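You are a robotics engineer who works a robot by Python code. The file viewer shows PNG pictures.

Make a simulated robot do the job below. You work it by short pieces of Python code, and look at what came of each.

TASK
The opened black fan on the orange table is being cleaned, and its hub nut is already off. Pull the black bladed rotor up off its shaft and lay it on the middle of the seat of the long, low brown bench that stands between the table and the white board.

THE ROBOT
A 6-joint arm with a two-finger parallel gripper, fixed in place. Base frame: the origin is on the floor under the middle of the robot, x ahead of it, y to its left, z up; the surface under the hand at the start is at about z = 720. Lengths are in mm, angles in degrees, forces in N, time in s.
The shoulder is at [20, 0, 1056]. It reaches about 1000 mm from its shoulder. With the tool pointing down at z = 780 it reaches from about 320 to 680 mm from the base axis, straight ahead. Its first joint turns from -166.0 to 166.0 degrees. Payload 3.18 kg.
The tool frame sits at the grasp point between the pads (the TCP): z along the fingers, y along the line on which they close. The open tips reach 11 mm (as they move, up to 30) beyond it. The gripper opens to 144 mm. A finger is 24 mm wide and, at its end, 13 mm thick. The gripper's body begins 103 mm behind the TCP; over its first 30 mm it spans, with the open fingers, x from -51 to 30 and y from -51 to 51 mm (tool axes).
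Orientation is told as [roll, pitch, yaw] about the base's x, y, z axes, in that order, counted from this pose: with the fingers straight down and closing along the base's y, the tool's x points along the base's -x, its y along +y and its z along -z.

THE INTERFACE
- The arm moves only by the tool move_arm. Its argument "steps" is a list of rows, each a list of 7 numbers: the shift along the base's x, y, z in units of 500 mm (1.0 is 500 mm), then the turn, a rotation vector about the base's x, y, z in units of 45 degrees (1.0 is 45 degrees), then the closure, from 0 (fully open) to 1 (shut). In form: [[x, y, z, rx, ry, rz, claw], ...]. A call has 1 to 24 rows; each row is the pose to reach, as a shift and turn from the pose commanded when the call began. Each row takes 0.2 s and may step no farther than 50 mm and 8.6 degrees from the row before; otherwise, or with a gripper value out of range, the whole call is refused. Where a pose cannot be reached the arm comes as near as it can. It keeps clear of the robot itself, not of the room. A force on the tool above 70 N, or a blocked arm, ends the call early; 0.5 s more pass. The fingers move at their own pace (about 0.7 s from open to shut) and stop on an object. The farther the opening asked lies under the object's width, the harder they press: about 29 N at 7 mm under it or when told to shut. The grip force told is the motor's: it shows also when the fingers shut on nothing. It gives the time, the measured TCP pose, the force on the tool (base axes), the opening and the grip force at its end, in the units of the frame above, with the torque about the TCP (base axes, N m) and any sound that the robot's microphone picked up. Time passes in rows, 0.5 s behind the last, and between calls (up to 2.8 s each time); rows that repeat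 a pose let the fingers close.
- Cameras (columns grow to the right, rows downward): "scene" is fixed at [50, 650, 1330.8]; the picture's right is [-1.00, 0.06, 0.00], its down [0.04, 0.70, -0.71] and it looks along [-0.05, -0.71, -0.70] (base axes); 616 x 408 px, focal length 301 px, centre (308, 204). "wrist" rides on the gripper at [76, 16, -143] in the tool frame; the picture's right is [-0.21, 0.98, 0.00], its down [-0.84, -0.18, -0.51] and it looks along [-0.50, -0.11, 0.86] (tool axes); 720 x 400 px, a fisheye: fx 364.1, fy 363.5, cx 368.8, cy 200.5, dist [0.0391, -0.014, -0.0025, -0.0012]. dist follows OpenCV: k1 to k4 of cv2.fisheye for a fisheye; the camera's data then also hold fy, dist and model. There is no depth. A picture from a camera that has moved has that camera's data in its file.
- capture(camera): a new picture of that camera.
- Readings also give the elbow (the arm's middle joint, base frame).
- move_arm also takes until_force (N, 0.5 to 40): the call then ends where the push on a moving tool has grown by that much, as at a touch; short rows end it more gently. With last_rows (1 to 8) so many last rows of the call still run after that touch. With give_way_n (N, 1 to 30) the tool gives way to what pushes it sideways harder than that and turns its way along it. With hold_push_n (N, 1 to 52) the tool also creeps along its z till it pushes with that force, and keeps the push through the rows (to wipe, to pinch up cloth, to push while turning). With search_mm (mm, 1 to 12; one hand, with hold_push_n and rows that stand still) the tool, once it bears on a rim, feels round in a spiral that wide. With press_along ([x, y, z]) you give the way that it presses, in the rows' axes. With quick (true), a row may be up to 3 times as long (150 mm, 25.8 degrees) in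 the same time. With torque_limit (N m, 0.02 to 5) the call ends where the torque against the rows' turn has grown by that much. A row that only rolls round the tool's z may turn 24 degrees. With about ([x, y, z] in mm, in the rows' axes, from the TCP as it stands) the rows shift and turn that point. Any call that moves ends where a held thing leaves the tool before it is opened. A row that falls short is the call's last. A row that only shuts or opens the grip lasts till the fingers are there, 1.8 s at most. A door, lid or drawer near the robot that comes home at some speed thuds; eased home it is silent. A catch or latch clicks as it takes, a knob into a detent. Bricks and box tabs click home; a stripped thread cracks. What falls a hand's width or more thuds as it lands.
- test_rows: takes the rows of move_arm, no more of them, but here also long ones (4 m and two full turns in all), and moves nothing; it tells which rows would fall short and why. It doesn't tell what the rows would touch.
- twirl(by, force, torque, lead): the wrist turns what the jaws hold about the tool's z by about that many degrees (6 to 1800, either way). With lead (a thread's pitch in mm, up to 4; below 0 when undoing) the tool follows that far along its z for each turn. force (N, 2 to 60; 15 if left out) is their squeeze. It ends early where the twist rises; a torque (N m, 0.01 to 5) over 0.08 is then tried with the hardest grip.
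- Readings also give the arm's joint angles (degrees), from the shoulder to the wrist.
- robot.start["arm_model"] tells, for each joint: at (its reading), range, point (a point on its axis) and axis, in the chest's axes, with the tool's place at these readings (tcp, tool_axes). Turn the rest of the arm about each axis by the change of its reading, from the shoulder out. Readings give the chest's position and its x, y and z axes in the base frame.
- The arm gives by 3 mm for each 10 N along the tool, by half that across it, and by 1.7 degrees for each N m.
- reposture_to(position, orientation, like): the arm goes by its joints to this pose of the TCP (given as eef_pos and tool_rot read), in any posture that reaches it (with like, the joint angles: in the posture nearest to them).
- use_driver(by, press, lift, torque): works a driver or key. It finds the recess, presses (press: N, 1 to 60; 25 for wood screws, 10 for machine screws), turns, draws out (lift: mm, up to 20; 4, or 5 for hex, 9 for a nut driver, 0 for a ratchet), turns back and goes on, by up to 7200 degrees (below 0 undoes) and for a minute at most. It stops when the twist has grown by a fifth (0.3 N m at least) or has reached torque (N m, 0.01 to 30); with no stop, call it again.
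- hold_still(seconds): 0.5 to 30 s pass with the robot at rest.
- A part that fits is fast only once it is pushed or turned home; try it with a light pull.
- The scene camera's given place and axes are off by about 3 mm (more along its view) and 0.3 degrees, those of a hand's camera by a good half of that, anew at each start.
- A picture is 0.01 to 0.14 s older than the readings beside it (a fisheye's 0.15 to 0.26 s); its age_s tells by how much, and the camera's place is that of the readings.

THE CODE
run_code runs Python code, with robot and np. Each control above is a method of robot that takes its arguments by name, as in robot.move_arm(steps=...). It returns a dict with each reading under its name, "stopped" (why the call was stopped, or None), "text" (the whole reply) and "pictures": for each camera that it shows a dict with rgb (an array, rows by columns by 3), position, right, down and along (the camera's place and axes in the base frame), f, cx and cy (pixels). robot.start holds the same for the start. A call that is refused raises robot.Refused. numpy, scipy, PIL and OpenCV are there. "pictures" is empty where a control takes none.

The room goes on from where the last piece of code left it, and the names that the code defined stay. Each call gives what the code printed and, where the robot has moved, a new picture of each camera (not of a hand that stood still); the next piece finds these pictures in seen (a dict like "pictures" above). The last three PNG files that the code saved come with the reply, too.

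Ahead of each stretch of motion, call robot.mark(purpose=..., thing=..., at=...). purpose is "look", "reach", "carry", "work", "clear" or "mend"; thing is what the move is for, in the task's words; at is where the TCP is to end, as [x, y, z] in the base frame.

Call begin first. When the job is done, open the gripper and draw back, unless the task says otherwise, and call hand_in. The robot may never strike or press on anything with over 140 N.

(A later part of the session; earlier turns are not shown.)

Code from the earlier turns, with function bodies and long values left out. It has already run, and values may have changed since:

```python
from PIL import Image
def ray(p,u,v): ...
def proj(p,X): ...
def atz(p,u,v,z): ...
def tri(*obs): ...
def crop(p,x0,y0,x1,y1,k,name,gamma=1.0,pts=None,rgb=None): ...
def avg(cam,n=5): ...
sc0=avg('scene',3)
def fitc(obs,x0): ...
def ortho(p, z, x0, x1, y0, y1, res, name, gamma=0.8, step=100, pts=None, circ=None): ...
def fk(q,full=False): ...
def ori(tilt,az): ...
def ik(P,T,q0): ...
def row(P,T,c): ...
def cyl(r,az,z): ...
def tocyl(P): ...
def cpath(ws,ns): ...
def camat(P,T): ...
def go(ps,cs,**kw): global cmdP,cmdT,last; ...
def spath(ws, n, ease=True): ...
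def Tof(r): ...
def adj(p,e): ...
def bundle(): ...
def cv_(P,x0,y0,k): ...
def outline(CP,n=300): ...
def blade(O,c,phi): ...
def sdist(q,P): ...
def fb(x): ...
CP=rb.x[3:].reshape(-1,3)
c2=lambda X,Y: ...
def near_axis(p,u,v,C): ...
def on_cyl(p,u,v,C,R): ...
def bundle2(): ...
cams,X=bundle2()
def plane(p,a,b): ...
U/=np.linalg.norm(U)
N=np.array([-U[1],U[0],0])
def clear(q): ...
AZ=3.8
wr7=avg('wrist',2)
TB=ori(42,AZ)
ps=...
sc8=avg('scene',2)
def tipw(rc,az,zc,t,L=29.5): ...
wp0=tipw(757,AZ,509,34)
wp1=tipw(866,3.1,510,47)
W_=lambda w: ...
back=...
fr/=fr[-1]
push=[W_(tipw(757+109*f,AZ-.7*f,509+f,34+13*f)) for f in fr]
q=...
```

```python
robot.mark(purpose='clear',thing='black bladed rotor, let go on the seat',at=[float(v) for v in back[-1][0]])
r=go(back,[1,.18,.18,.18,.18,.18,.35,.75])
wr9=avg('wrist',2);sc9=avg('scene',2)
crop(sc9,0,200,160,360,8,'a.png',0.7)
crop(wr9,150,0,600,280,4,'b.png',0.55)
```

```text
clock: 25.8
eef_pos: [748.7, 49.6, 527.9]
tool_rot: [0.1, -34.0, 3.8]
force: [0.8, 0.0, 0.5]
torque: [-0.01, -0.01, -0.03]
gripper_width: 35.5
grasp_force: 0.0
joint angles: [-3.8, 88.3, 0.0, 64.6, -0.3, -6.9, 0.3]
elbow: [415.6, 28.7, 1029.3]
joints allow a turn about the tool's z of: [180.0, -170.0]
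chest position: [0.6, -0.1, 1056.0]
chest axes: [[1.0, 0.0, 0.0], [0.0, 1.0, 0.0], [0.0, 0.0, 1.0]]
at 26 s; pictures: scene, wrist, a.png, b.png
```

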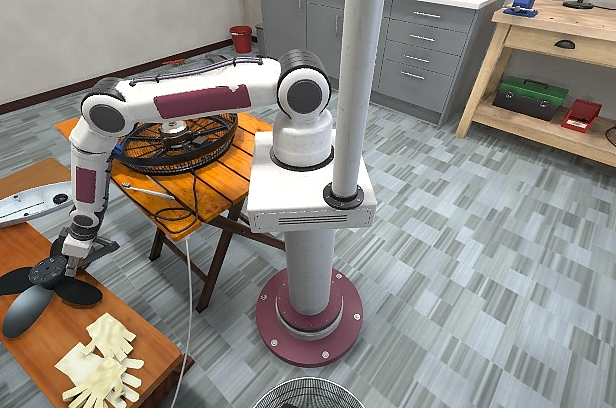

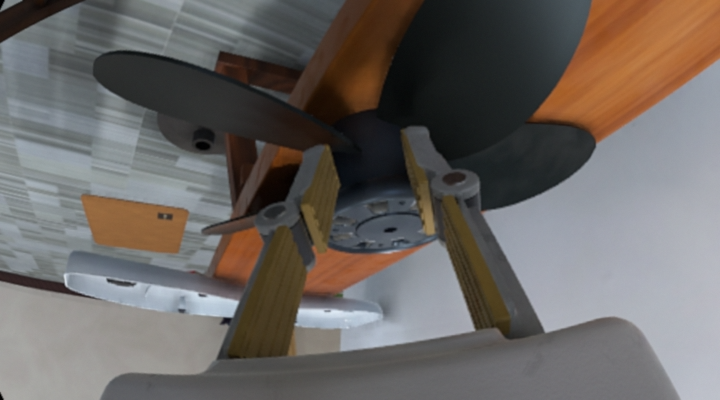

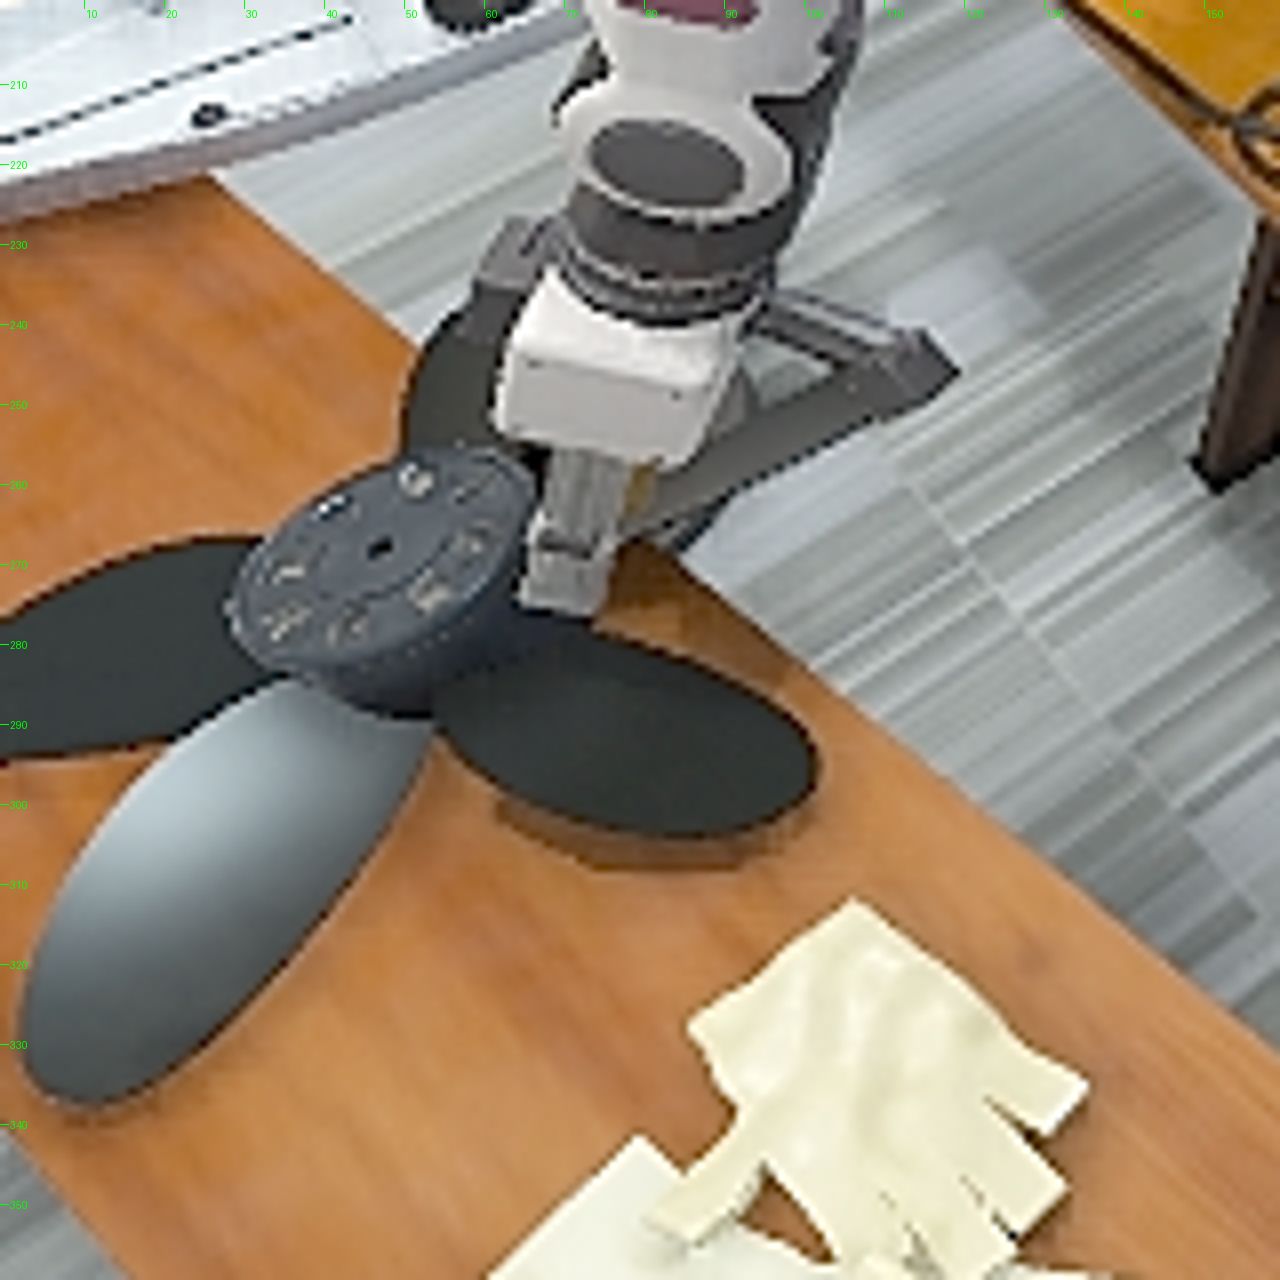

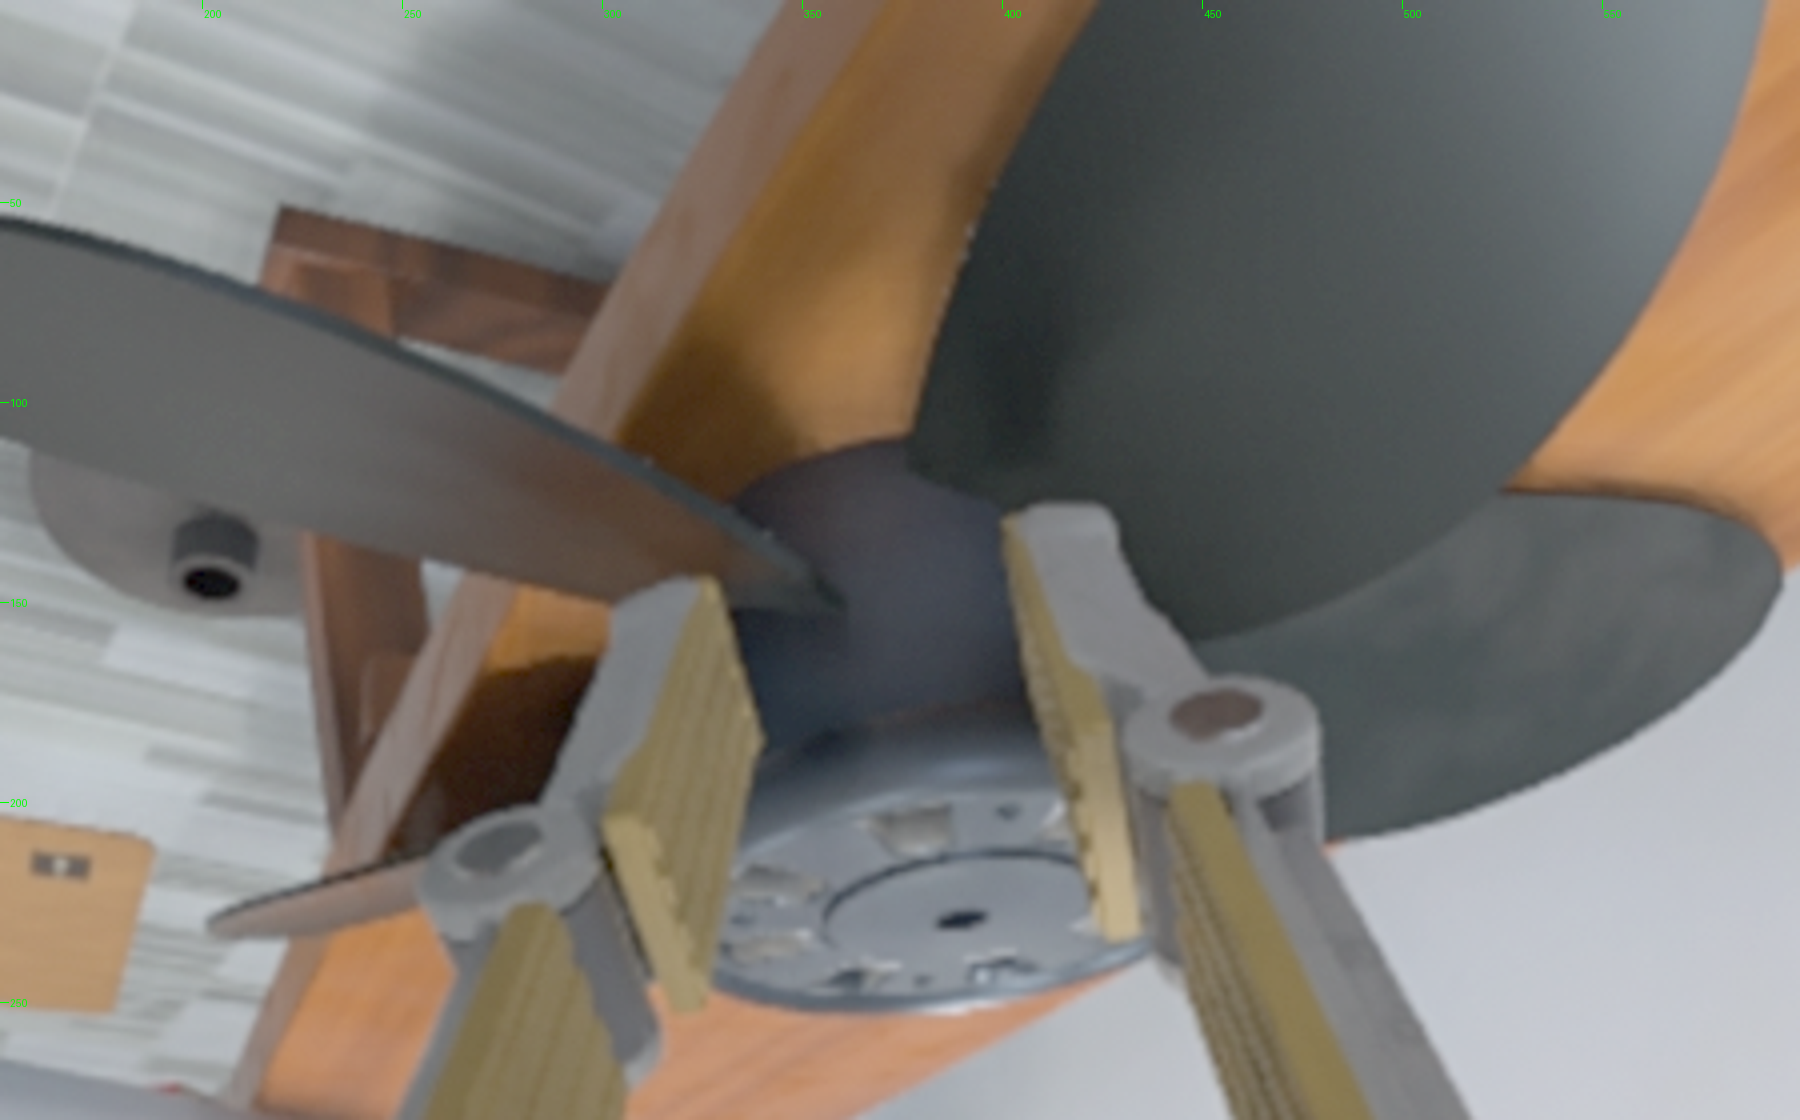

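```python
Sx=cams['s']
H,er=tri((wr9,389.5,229),(Sx,47,267.8));print(H,er,tocyl(H))
assert np.linalg.norm(H[:2]-[833,54])<12 and abs(H[2]-511)<7
robot.mark(purpose='work',thing='black bladed rotor, slide to the middle of the seat',at=[float(v) for v in push[-1][0]])
r=go(push,0.75,until_force=12)
wr10=avg('wrist',2);sc10=avg('scene',2)
crop(sc10,0,130,230,360,6,'a.png',0.7)
crop(wr10,150,0,600,280,4,'b.png',0.55)
```

```text
[838.2  54.9 512.3] [0.7, 0.7] [820.04   3.84 512.3 ]
clock: 30.3
eef_pos: [836.3, 46.3, 522.4]
tool_rot: [0.3, -44.9, 2.9]
force: [0.4, 0.0, 0.8]
torque: [0.01, -0.02, 0.01]
gripper_width: 35.5
grasp_force: 0.1
joint angles: [-3.2, 102.5, 0.0, 35.2, 0.0, -2.7, 0.3]
elbow: [396.4, 21.6, 935.8]
joints allow a turn about the tool's z of: [180.0, -180.0]
chest position: [0.6, -0.1, 1056.0]
chest axes: [[1.0, 0.0, 0.0], [0.0, 1.0, 0.0], [0.0, 0.0, 1.0]]
stopped in row 13: the force on the tool changed by as much as was asked; the commanded pose now lies on the row's line, as far along as the tool got
at 30 s; pictures: scene, wrist, a.png, b.png
```

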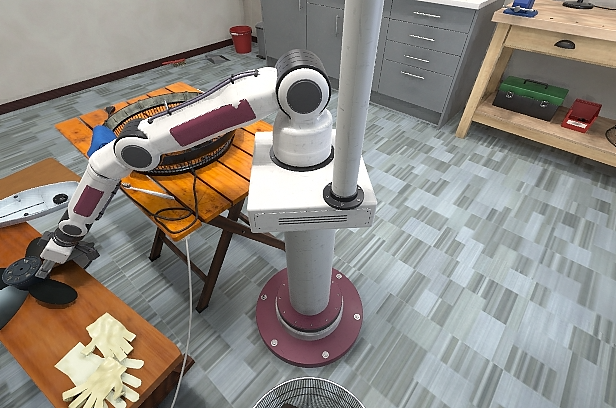

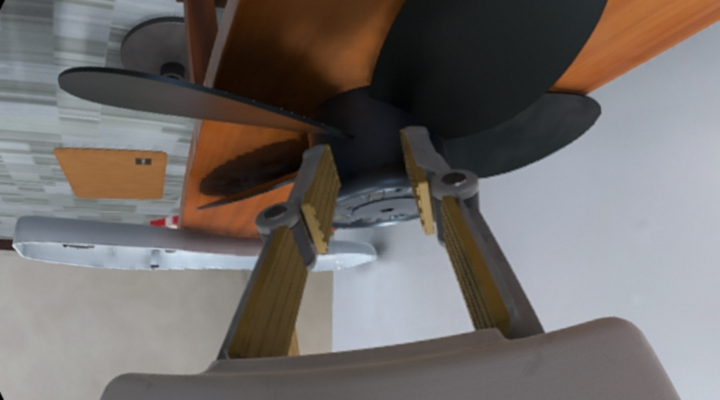

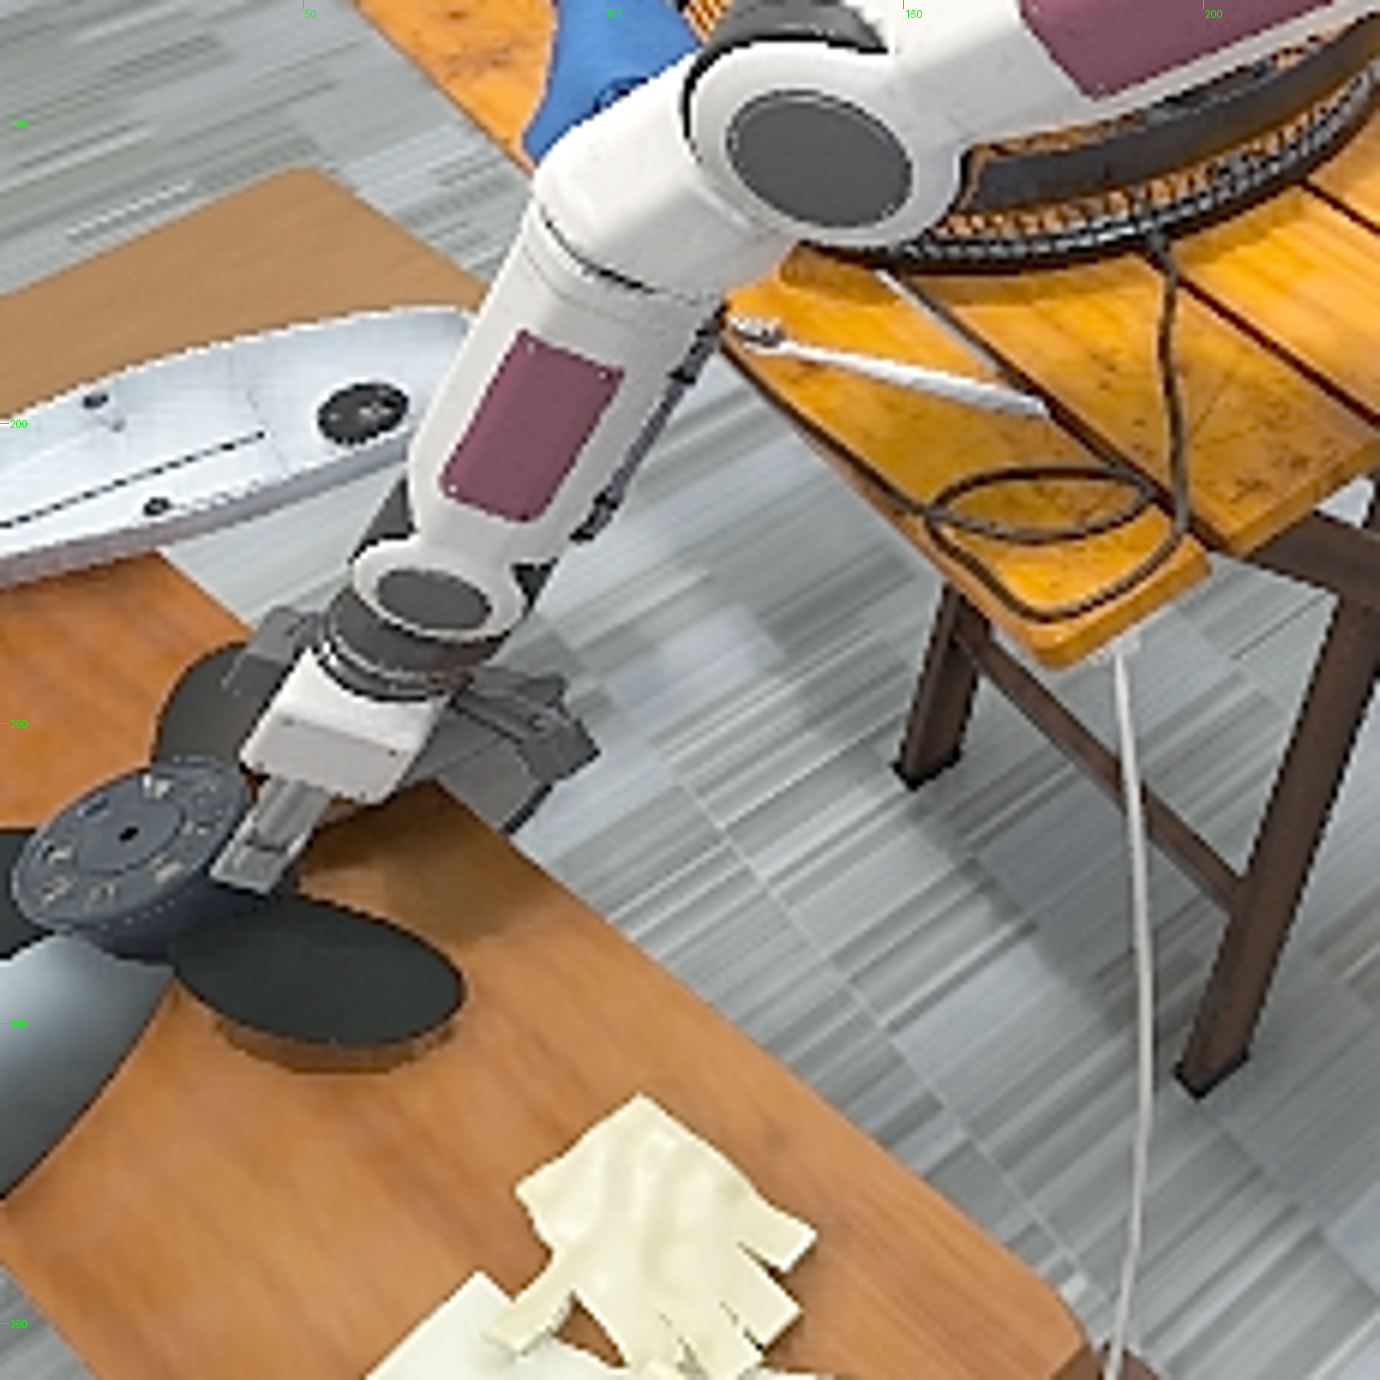

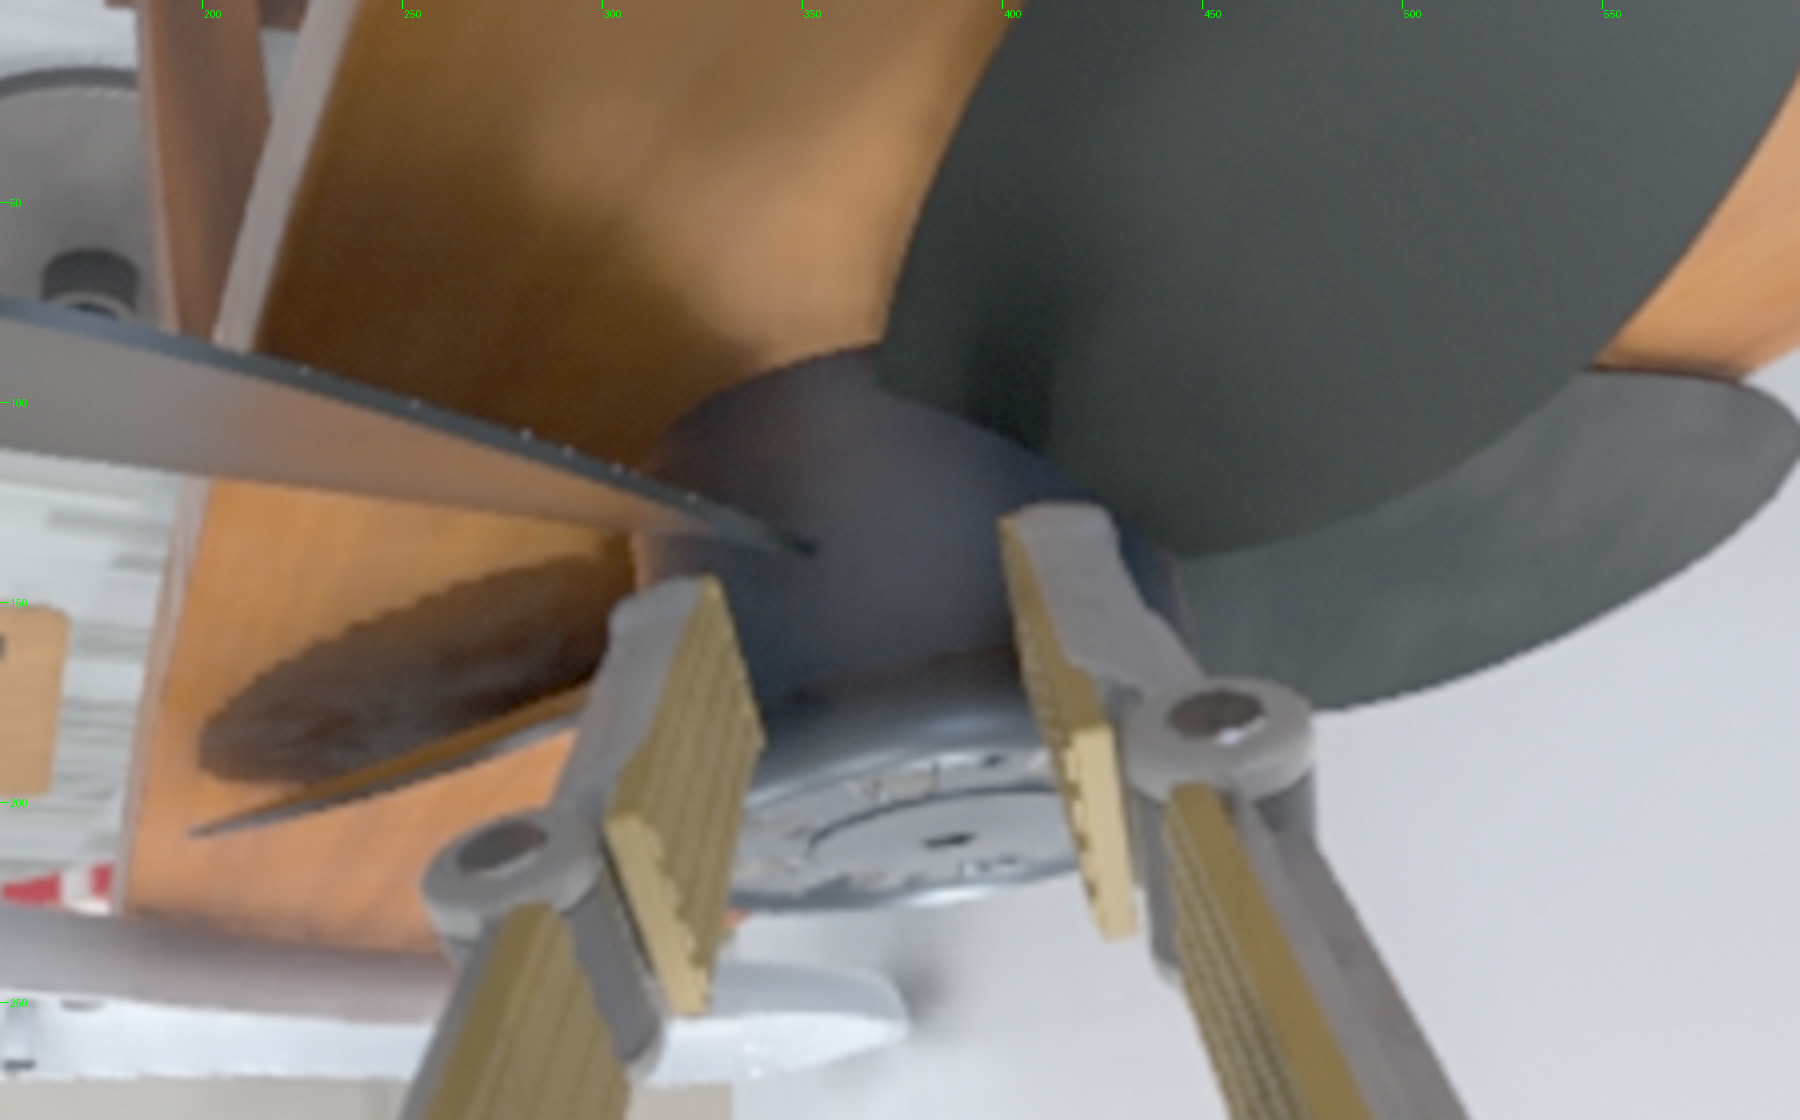

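```python
H,er=tri((wr10,386.3,209.3),(Sx,21,268.3));print('hub',H,er,round(H@U),round(H@N))
zb=446
e=[atz(cams['w0'],632,96,zb),atz(cams['w0'],557,30.5,zb),atz(cams['s'],0,340,zb),atz(cams['s'],27,221,zb),atz(cams['w1'],461,200,zb),atz(cams['w1'],518,197,zb),atz(wr10,213,86,zb),atz(wr10,719,18,zb),atz(wr10,587,93,zb)]
print([(round(p@U),round(p@N)) for p in e])
p,er=tri((wr10,377,255),(cams['w2'],666,78),(wr9,382,314));print('white thing end',p,er,round(p@U),round(p@N))
# board's far side edge from two views
n1,c1=plane(wr10,(333,275),(331,355))
for a in[(628,108),(657,251)]:
    o,d=ray(cams['w2'],*a);p=o+d*(c1-n1@o)/(n1@d);print('board edge',p,round(p@U),round(p@N))
tipsn=np.vstack([blade(outline(CP,60),H,148.4+72*k) for k in range(5)]);print('blade n max',(tipsn@N).max())
crop(wr10,480,20,720,220,6,'a.png',1.0)
d=np.abs(sc10['rgb'].astype(int)-sc0['rgb'].astype(int)).max(2)
Image.fromarray((d*3).clip(0,255).astype(np.uint8)).crop((0,50,320,408)).resize((1280,1432)).save('b.png')
```

```text
hub [918.7  51.9 512.5] [0.5, 0.5] 707 589
[(129, 732), (117, 481), (575, 739), (1015, 476), (1347, 482), (1360, 706), (691, 474), (477, 732), (604, 734)]
white thing end [1534.6    4.2  473.3] [1.8, 0.5, 1.3] 1230 918
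board edge [1870.79 -151.2   389.18] 1593 993
board edge [1750.13 -227.31  969.87] 1541 860
blade n max 767.7175935524394
at 30 s; pictures: a.png, b.png
```

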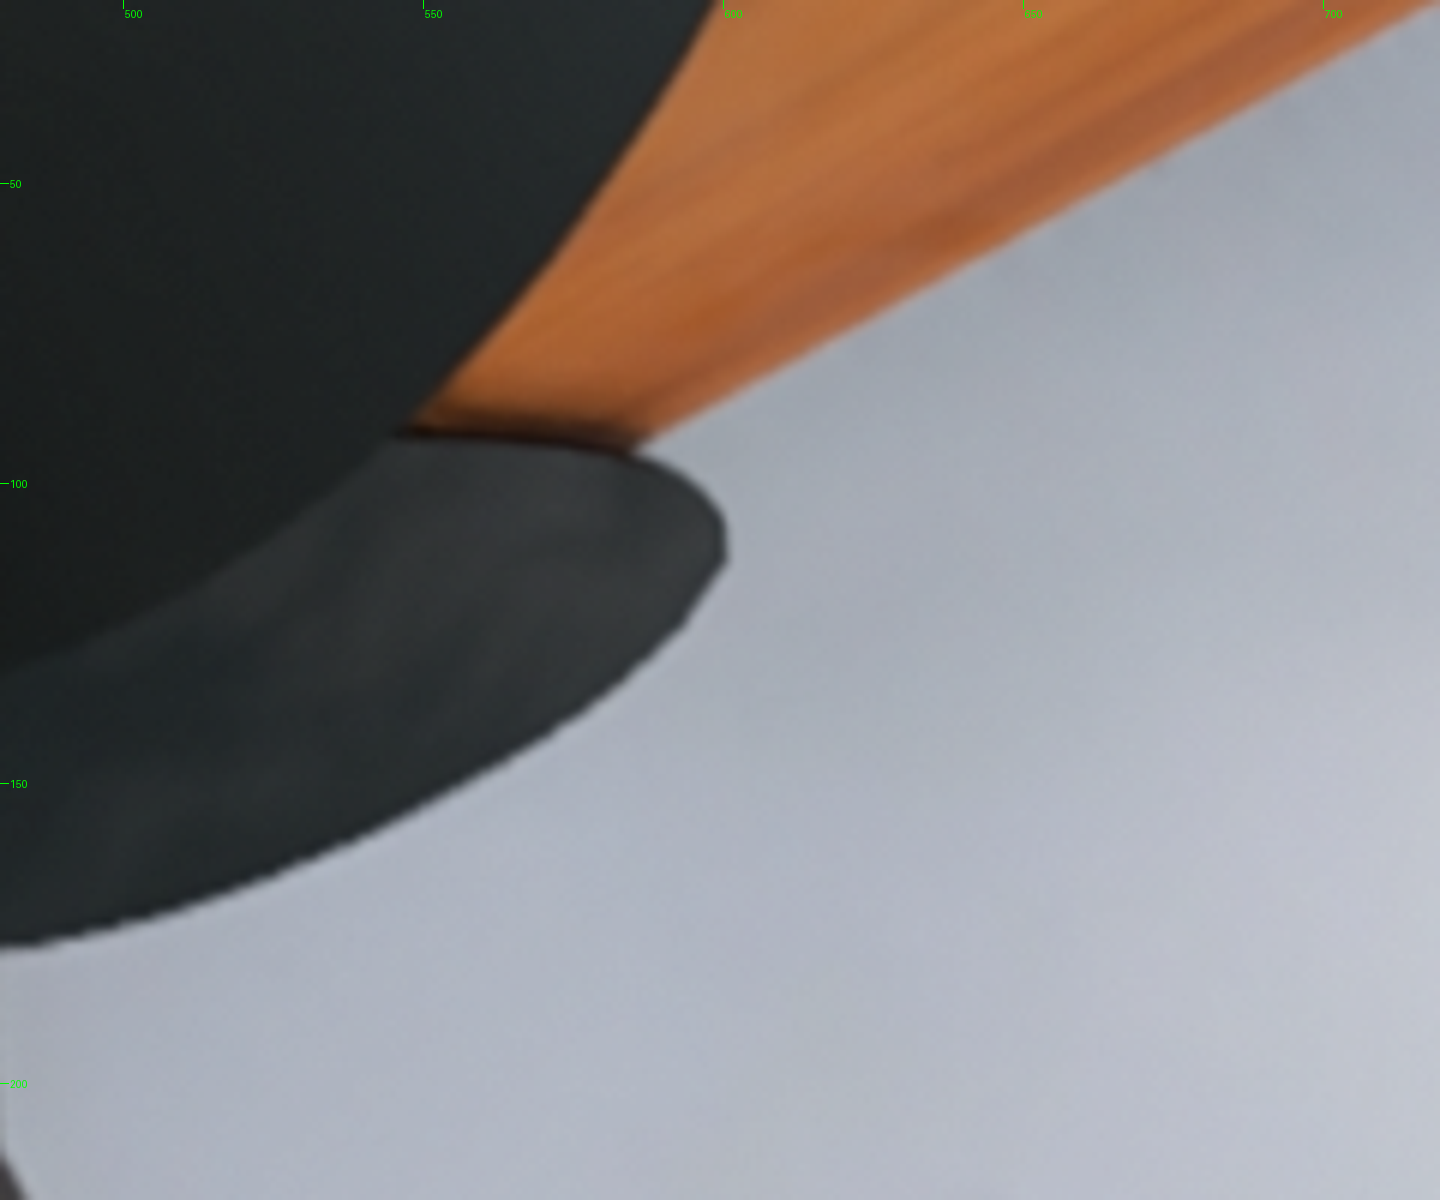

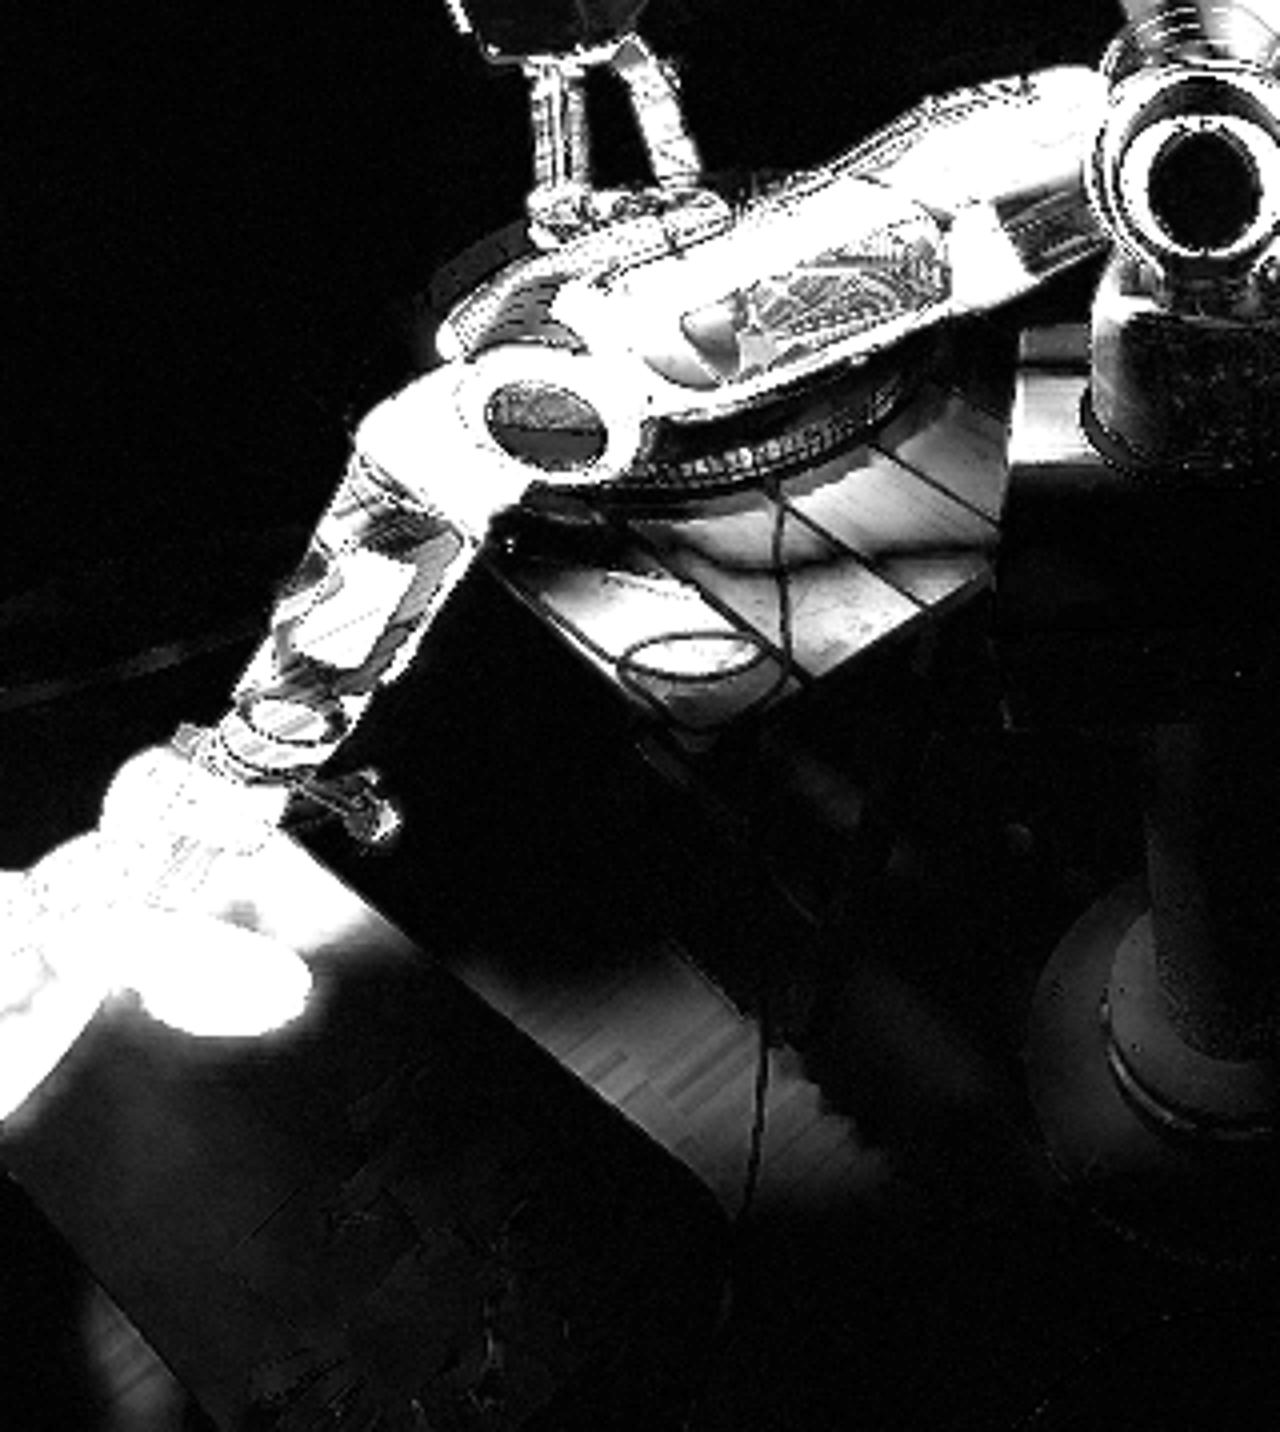

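```python
f=0.838
wn=tipw(757+109*f,AZ-.7*f,509+f,34+13*f);cmdP,cmdT=W_(wn);print(cmdP)
out=spath([wn,[795,wn[1],555,43],[760,wn[1],640,40],[735,wn[1],720,38]],9)
cs=[.75,.75,.6,.3,0,0,0,0,0]
q=np.array(last['joint angles']);cl=[]
for P,T in out:
    q,er=ik(P,T,q);cl.append(min(clear(q)));print(P.round(),q,er,clear(q))
t=robot.test_rows(steps=[row(P,T,c) for (P,T),c in zip(out,cs)])['text'];print(t)
assert t.startswith('every') and min(cl)>100
robot.mark(purpose='clear',thing='black bladed rotor',at=[float(v) for v in out[-1][0]])
r=go(out,cs)
wr11=avg('wrist',2);sc11=avg('scene',2)
crop(sc11,0,60,300,408,4,'a.png',0.8)
print(proj(wr11,H),proj(Sx,H))
```

```text
[837.73  45.91 522.27]
[830.  45. 531.] [-3.2 98.8  0.  41.9 -0.1 -5.   0.1] 0.0 (116, 242, 209)
[816.  45. 550.] [-3.2 92.9  0.  52.  -0.  -8.2  0. ] 0.0 (124, 281, 187)
[803.  44. 576.] [ -3.2  87.    0.   60.9  -0.  -10.    0. ] 0.0 (131, 321, 163)
[792.  43. 603.] [ -3.2  81.8   0.   67.8  -0.  -10.7   0. ] 0.0 (141, 356, 143)
[782.  43. 631.] [ -3.2  76.9   0.   73.5  -0.  -10.7   0. ] 0.0 (153, 390, 127)
[772.  42. 658.] [ -3.2  72.4   0.   78.3  -0.  -10.2   0. ] 0.0 (164, 421, 118)
[764.  42. 686.] [-3.2 68.   0.  82.5 -0.  -9.3  0. ] 0.0 (174, 451, 117)
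[757.  41. 709.] [-3.2 64.7  0.  85.3 -0.  -8.2  0. ] 0.0 (182, 473, 122)
[754.  41. 720.] [-3.2 63.   0.  86.6 -0.  -7.6  0. ] 0.0 (186, 484, 127)
every row is in reach
clock: 32.6
eef_pos: [752.7, 42.2, 719.1]
tool_rot: [-0.1, -38.7, 3.0]
force: [0.8, 0.9, 0.2]
torque: [-0.01, 0.03, 0.02]
gripper_width: 144.1
grasp_force: 0.0
joint angles: [-3.3, 62.9, 0.0, 87.5, 0.6, -9.1, -0.4]
elbow: [387.1, 21.5, 1200.2]
joints allow a turn about the tool's z of: [170.0, -170.0]
chest position: [0.6, -0.1, 1056.0]
chest axes: [[1.0, 0.0, 0.0], [0.0, 1.0, 0.0], [0.0, 0.0, 1.0]]
[[370.08  75.17]] [[ 20.96 268.13]]
at 33 s; pictures: scene, wrist, a.png
```

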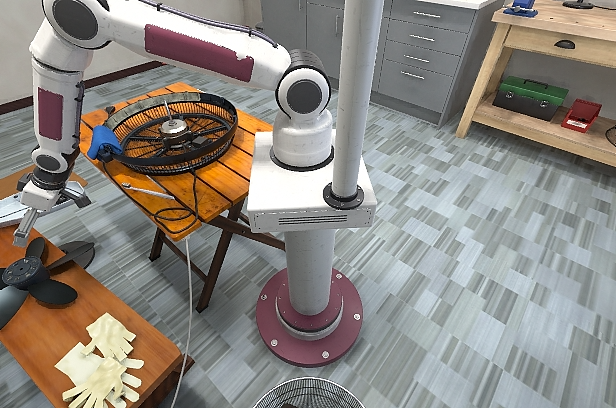

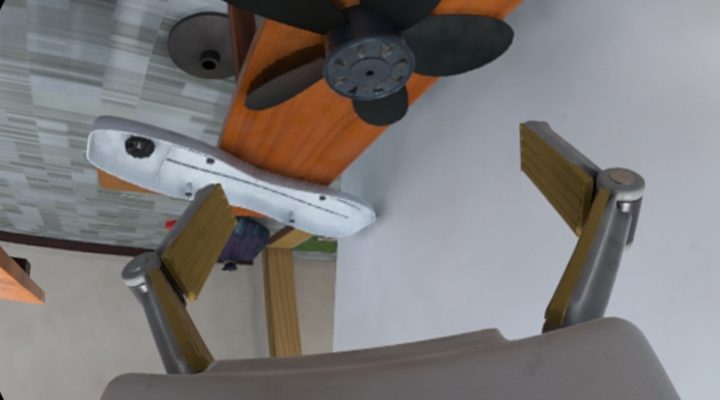

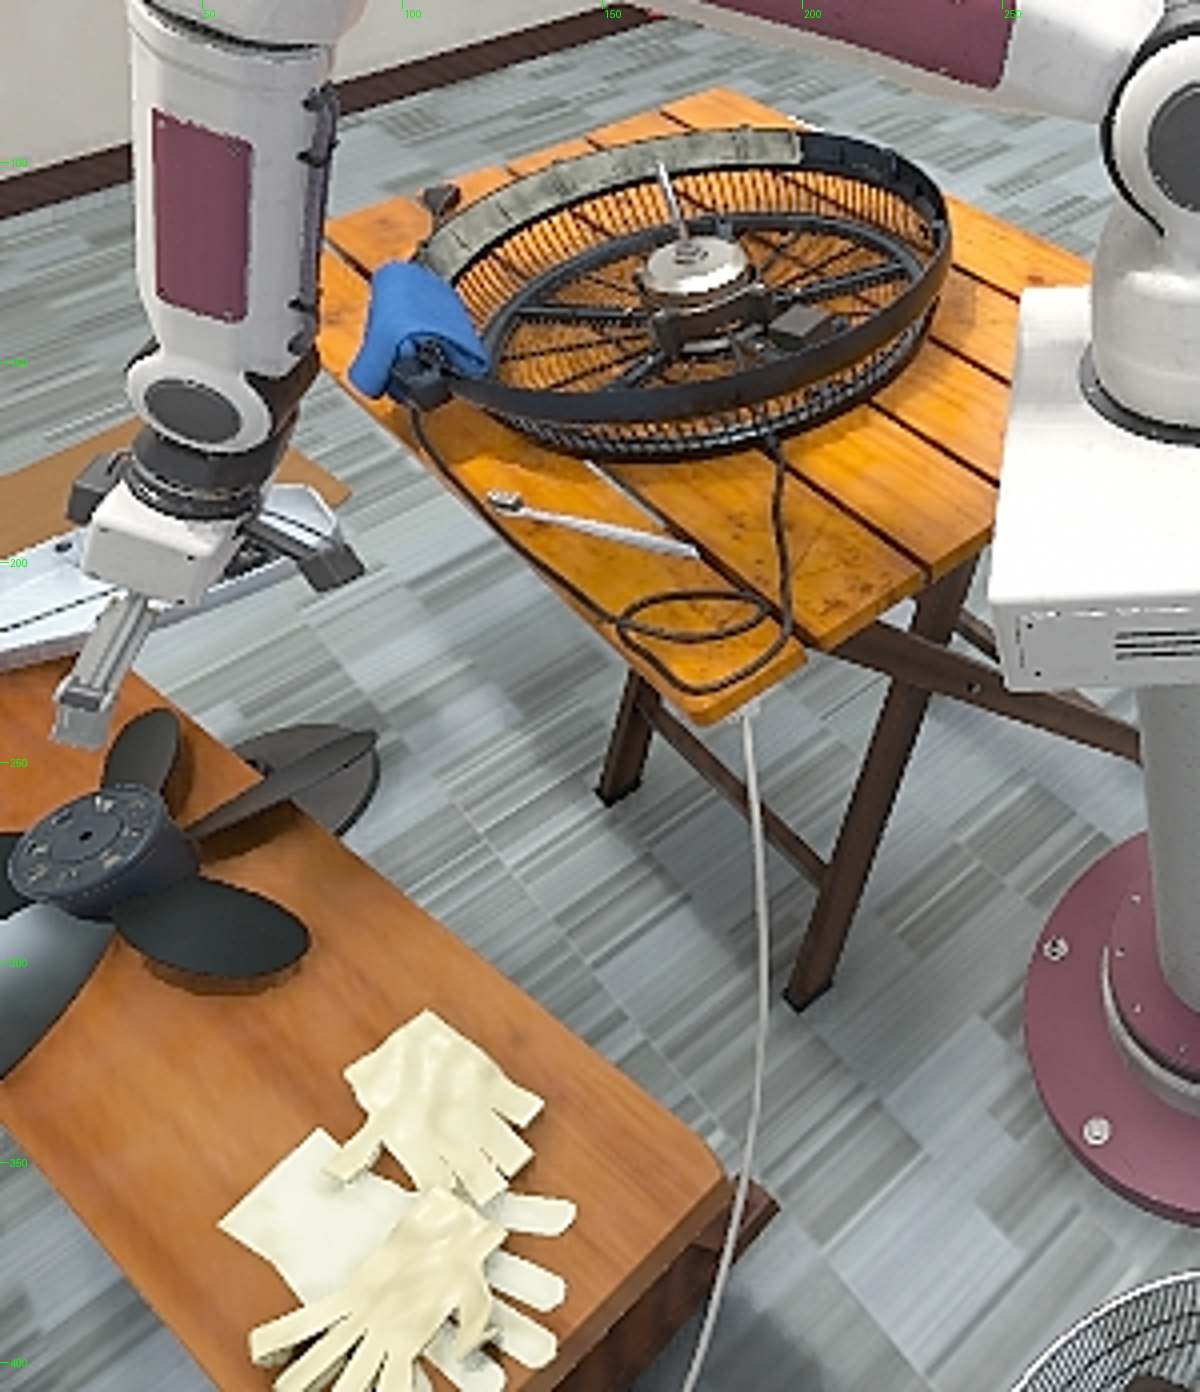

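Request:
hand_in()

```text
Handed in.
```

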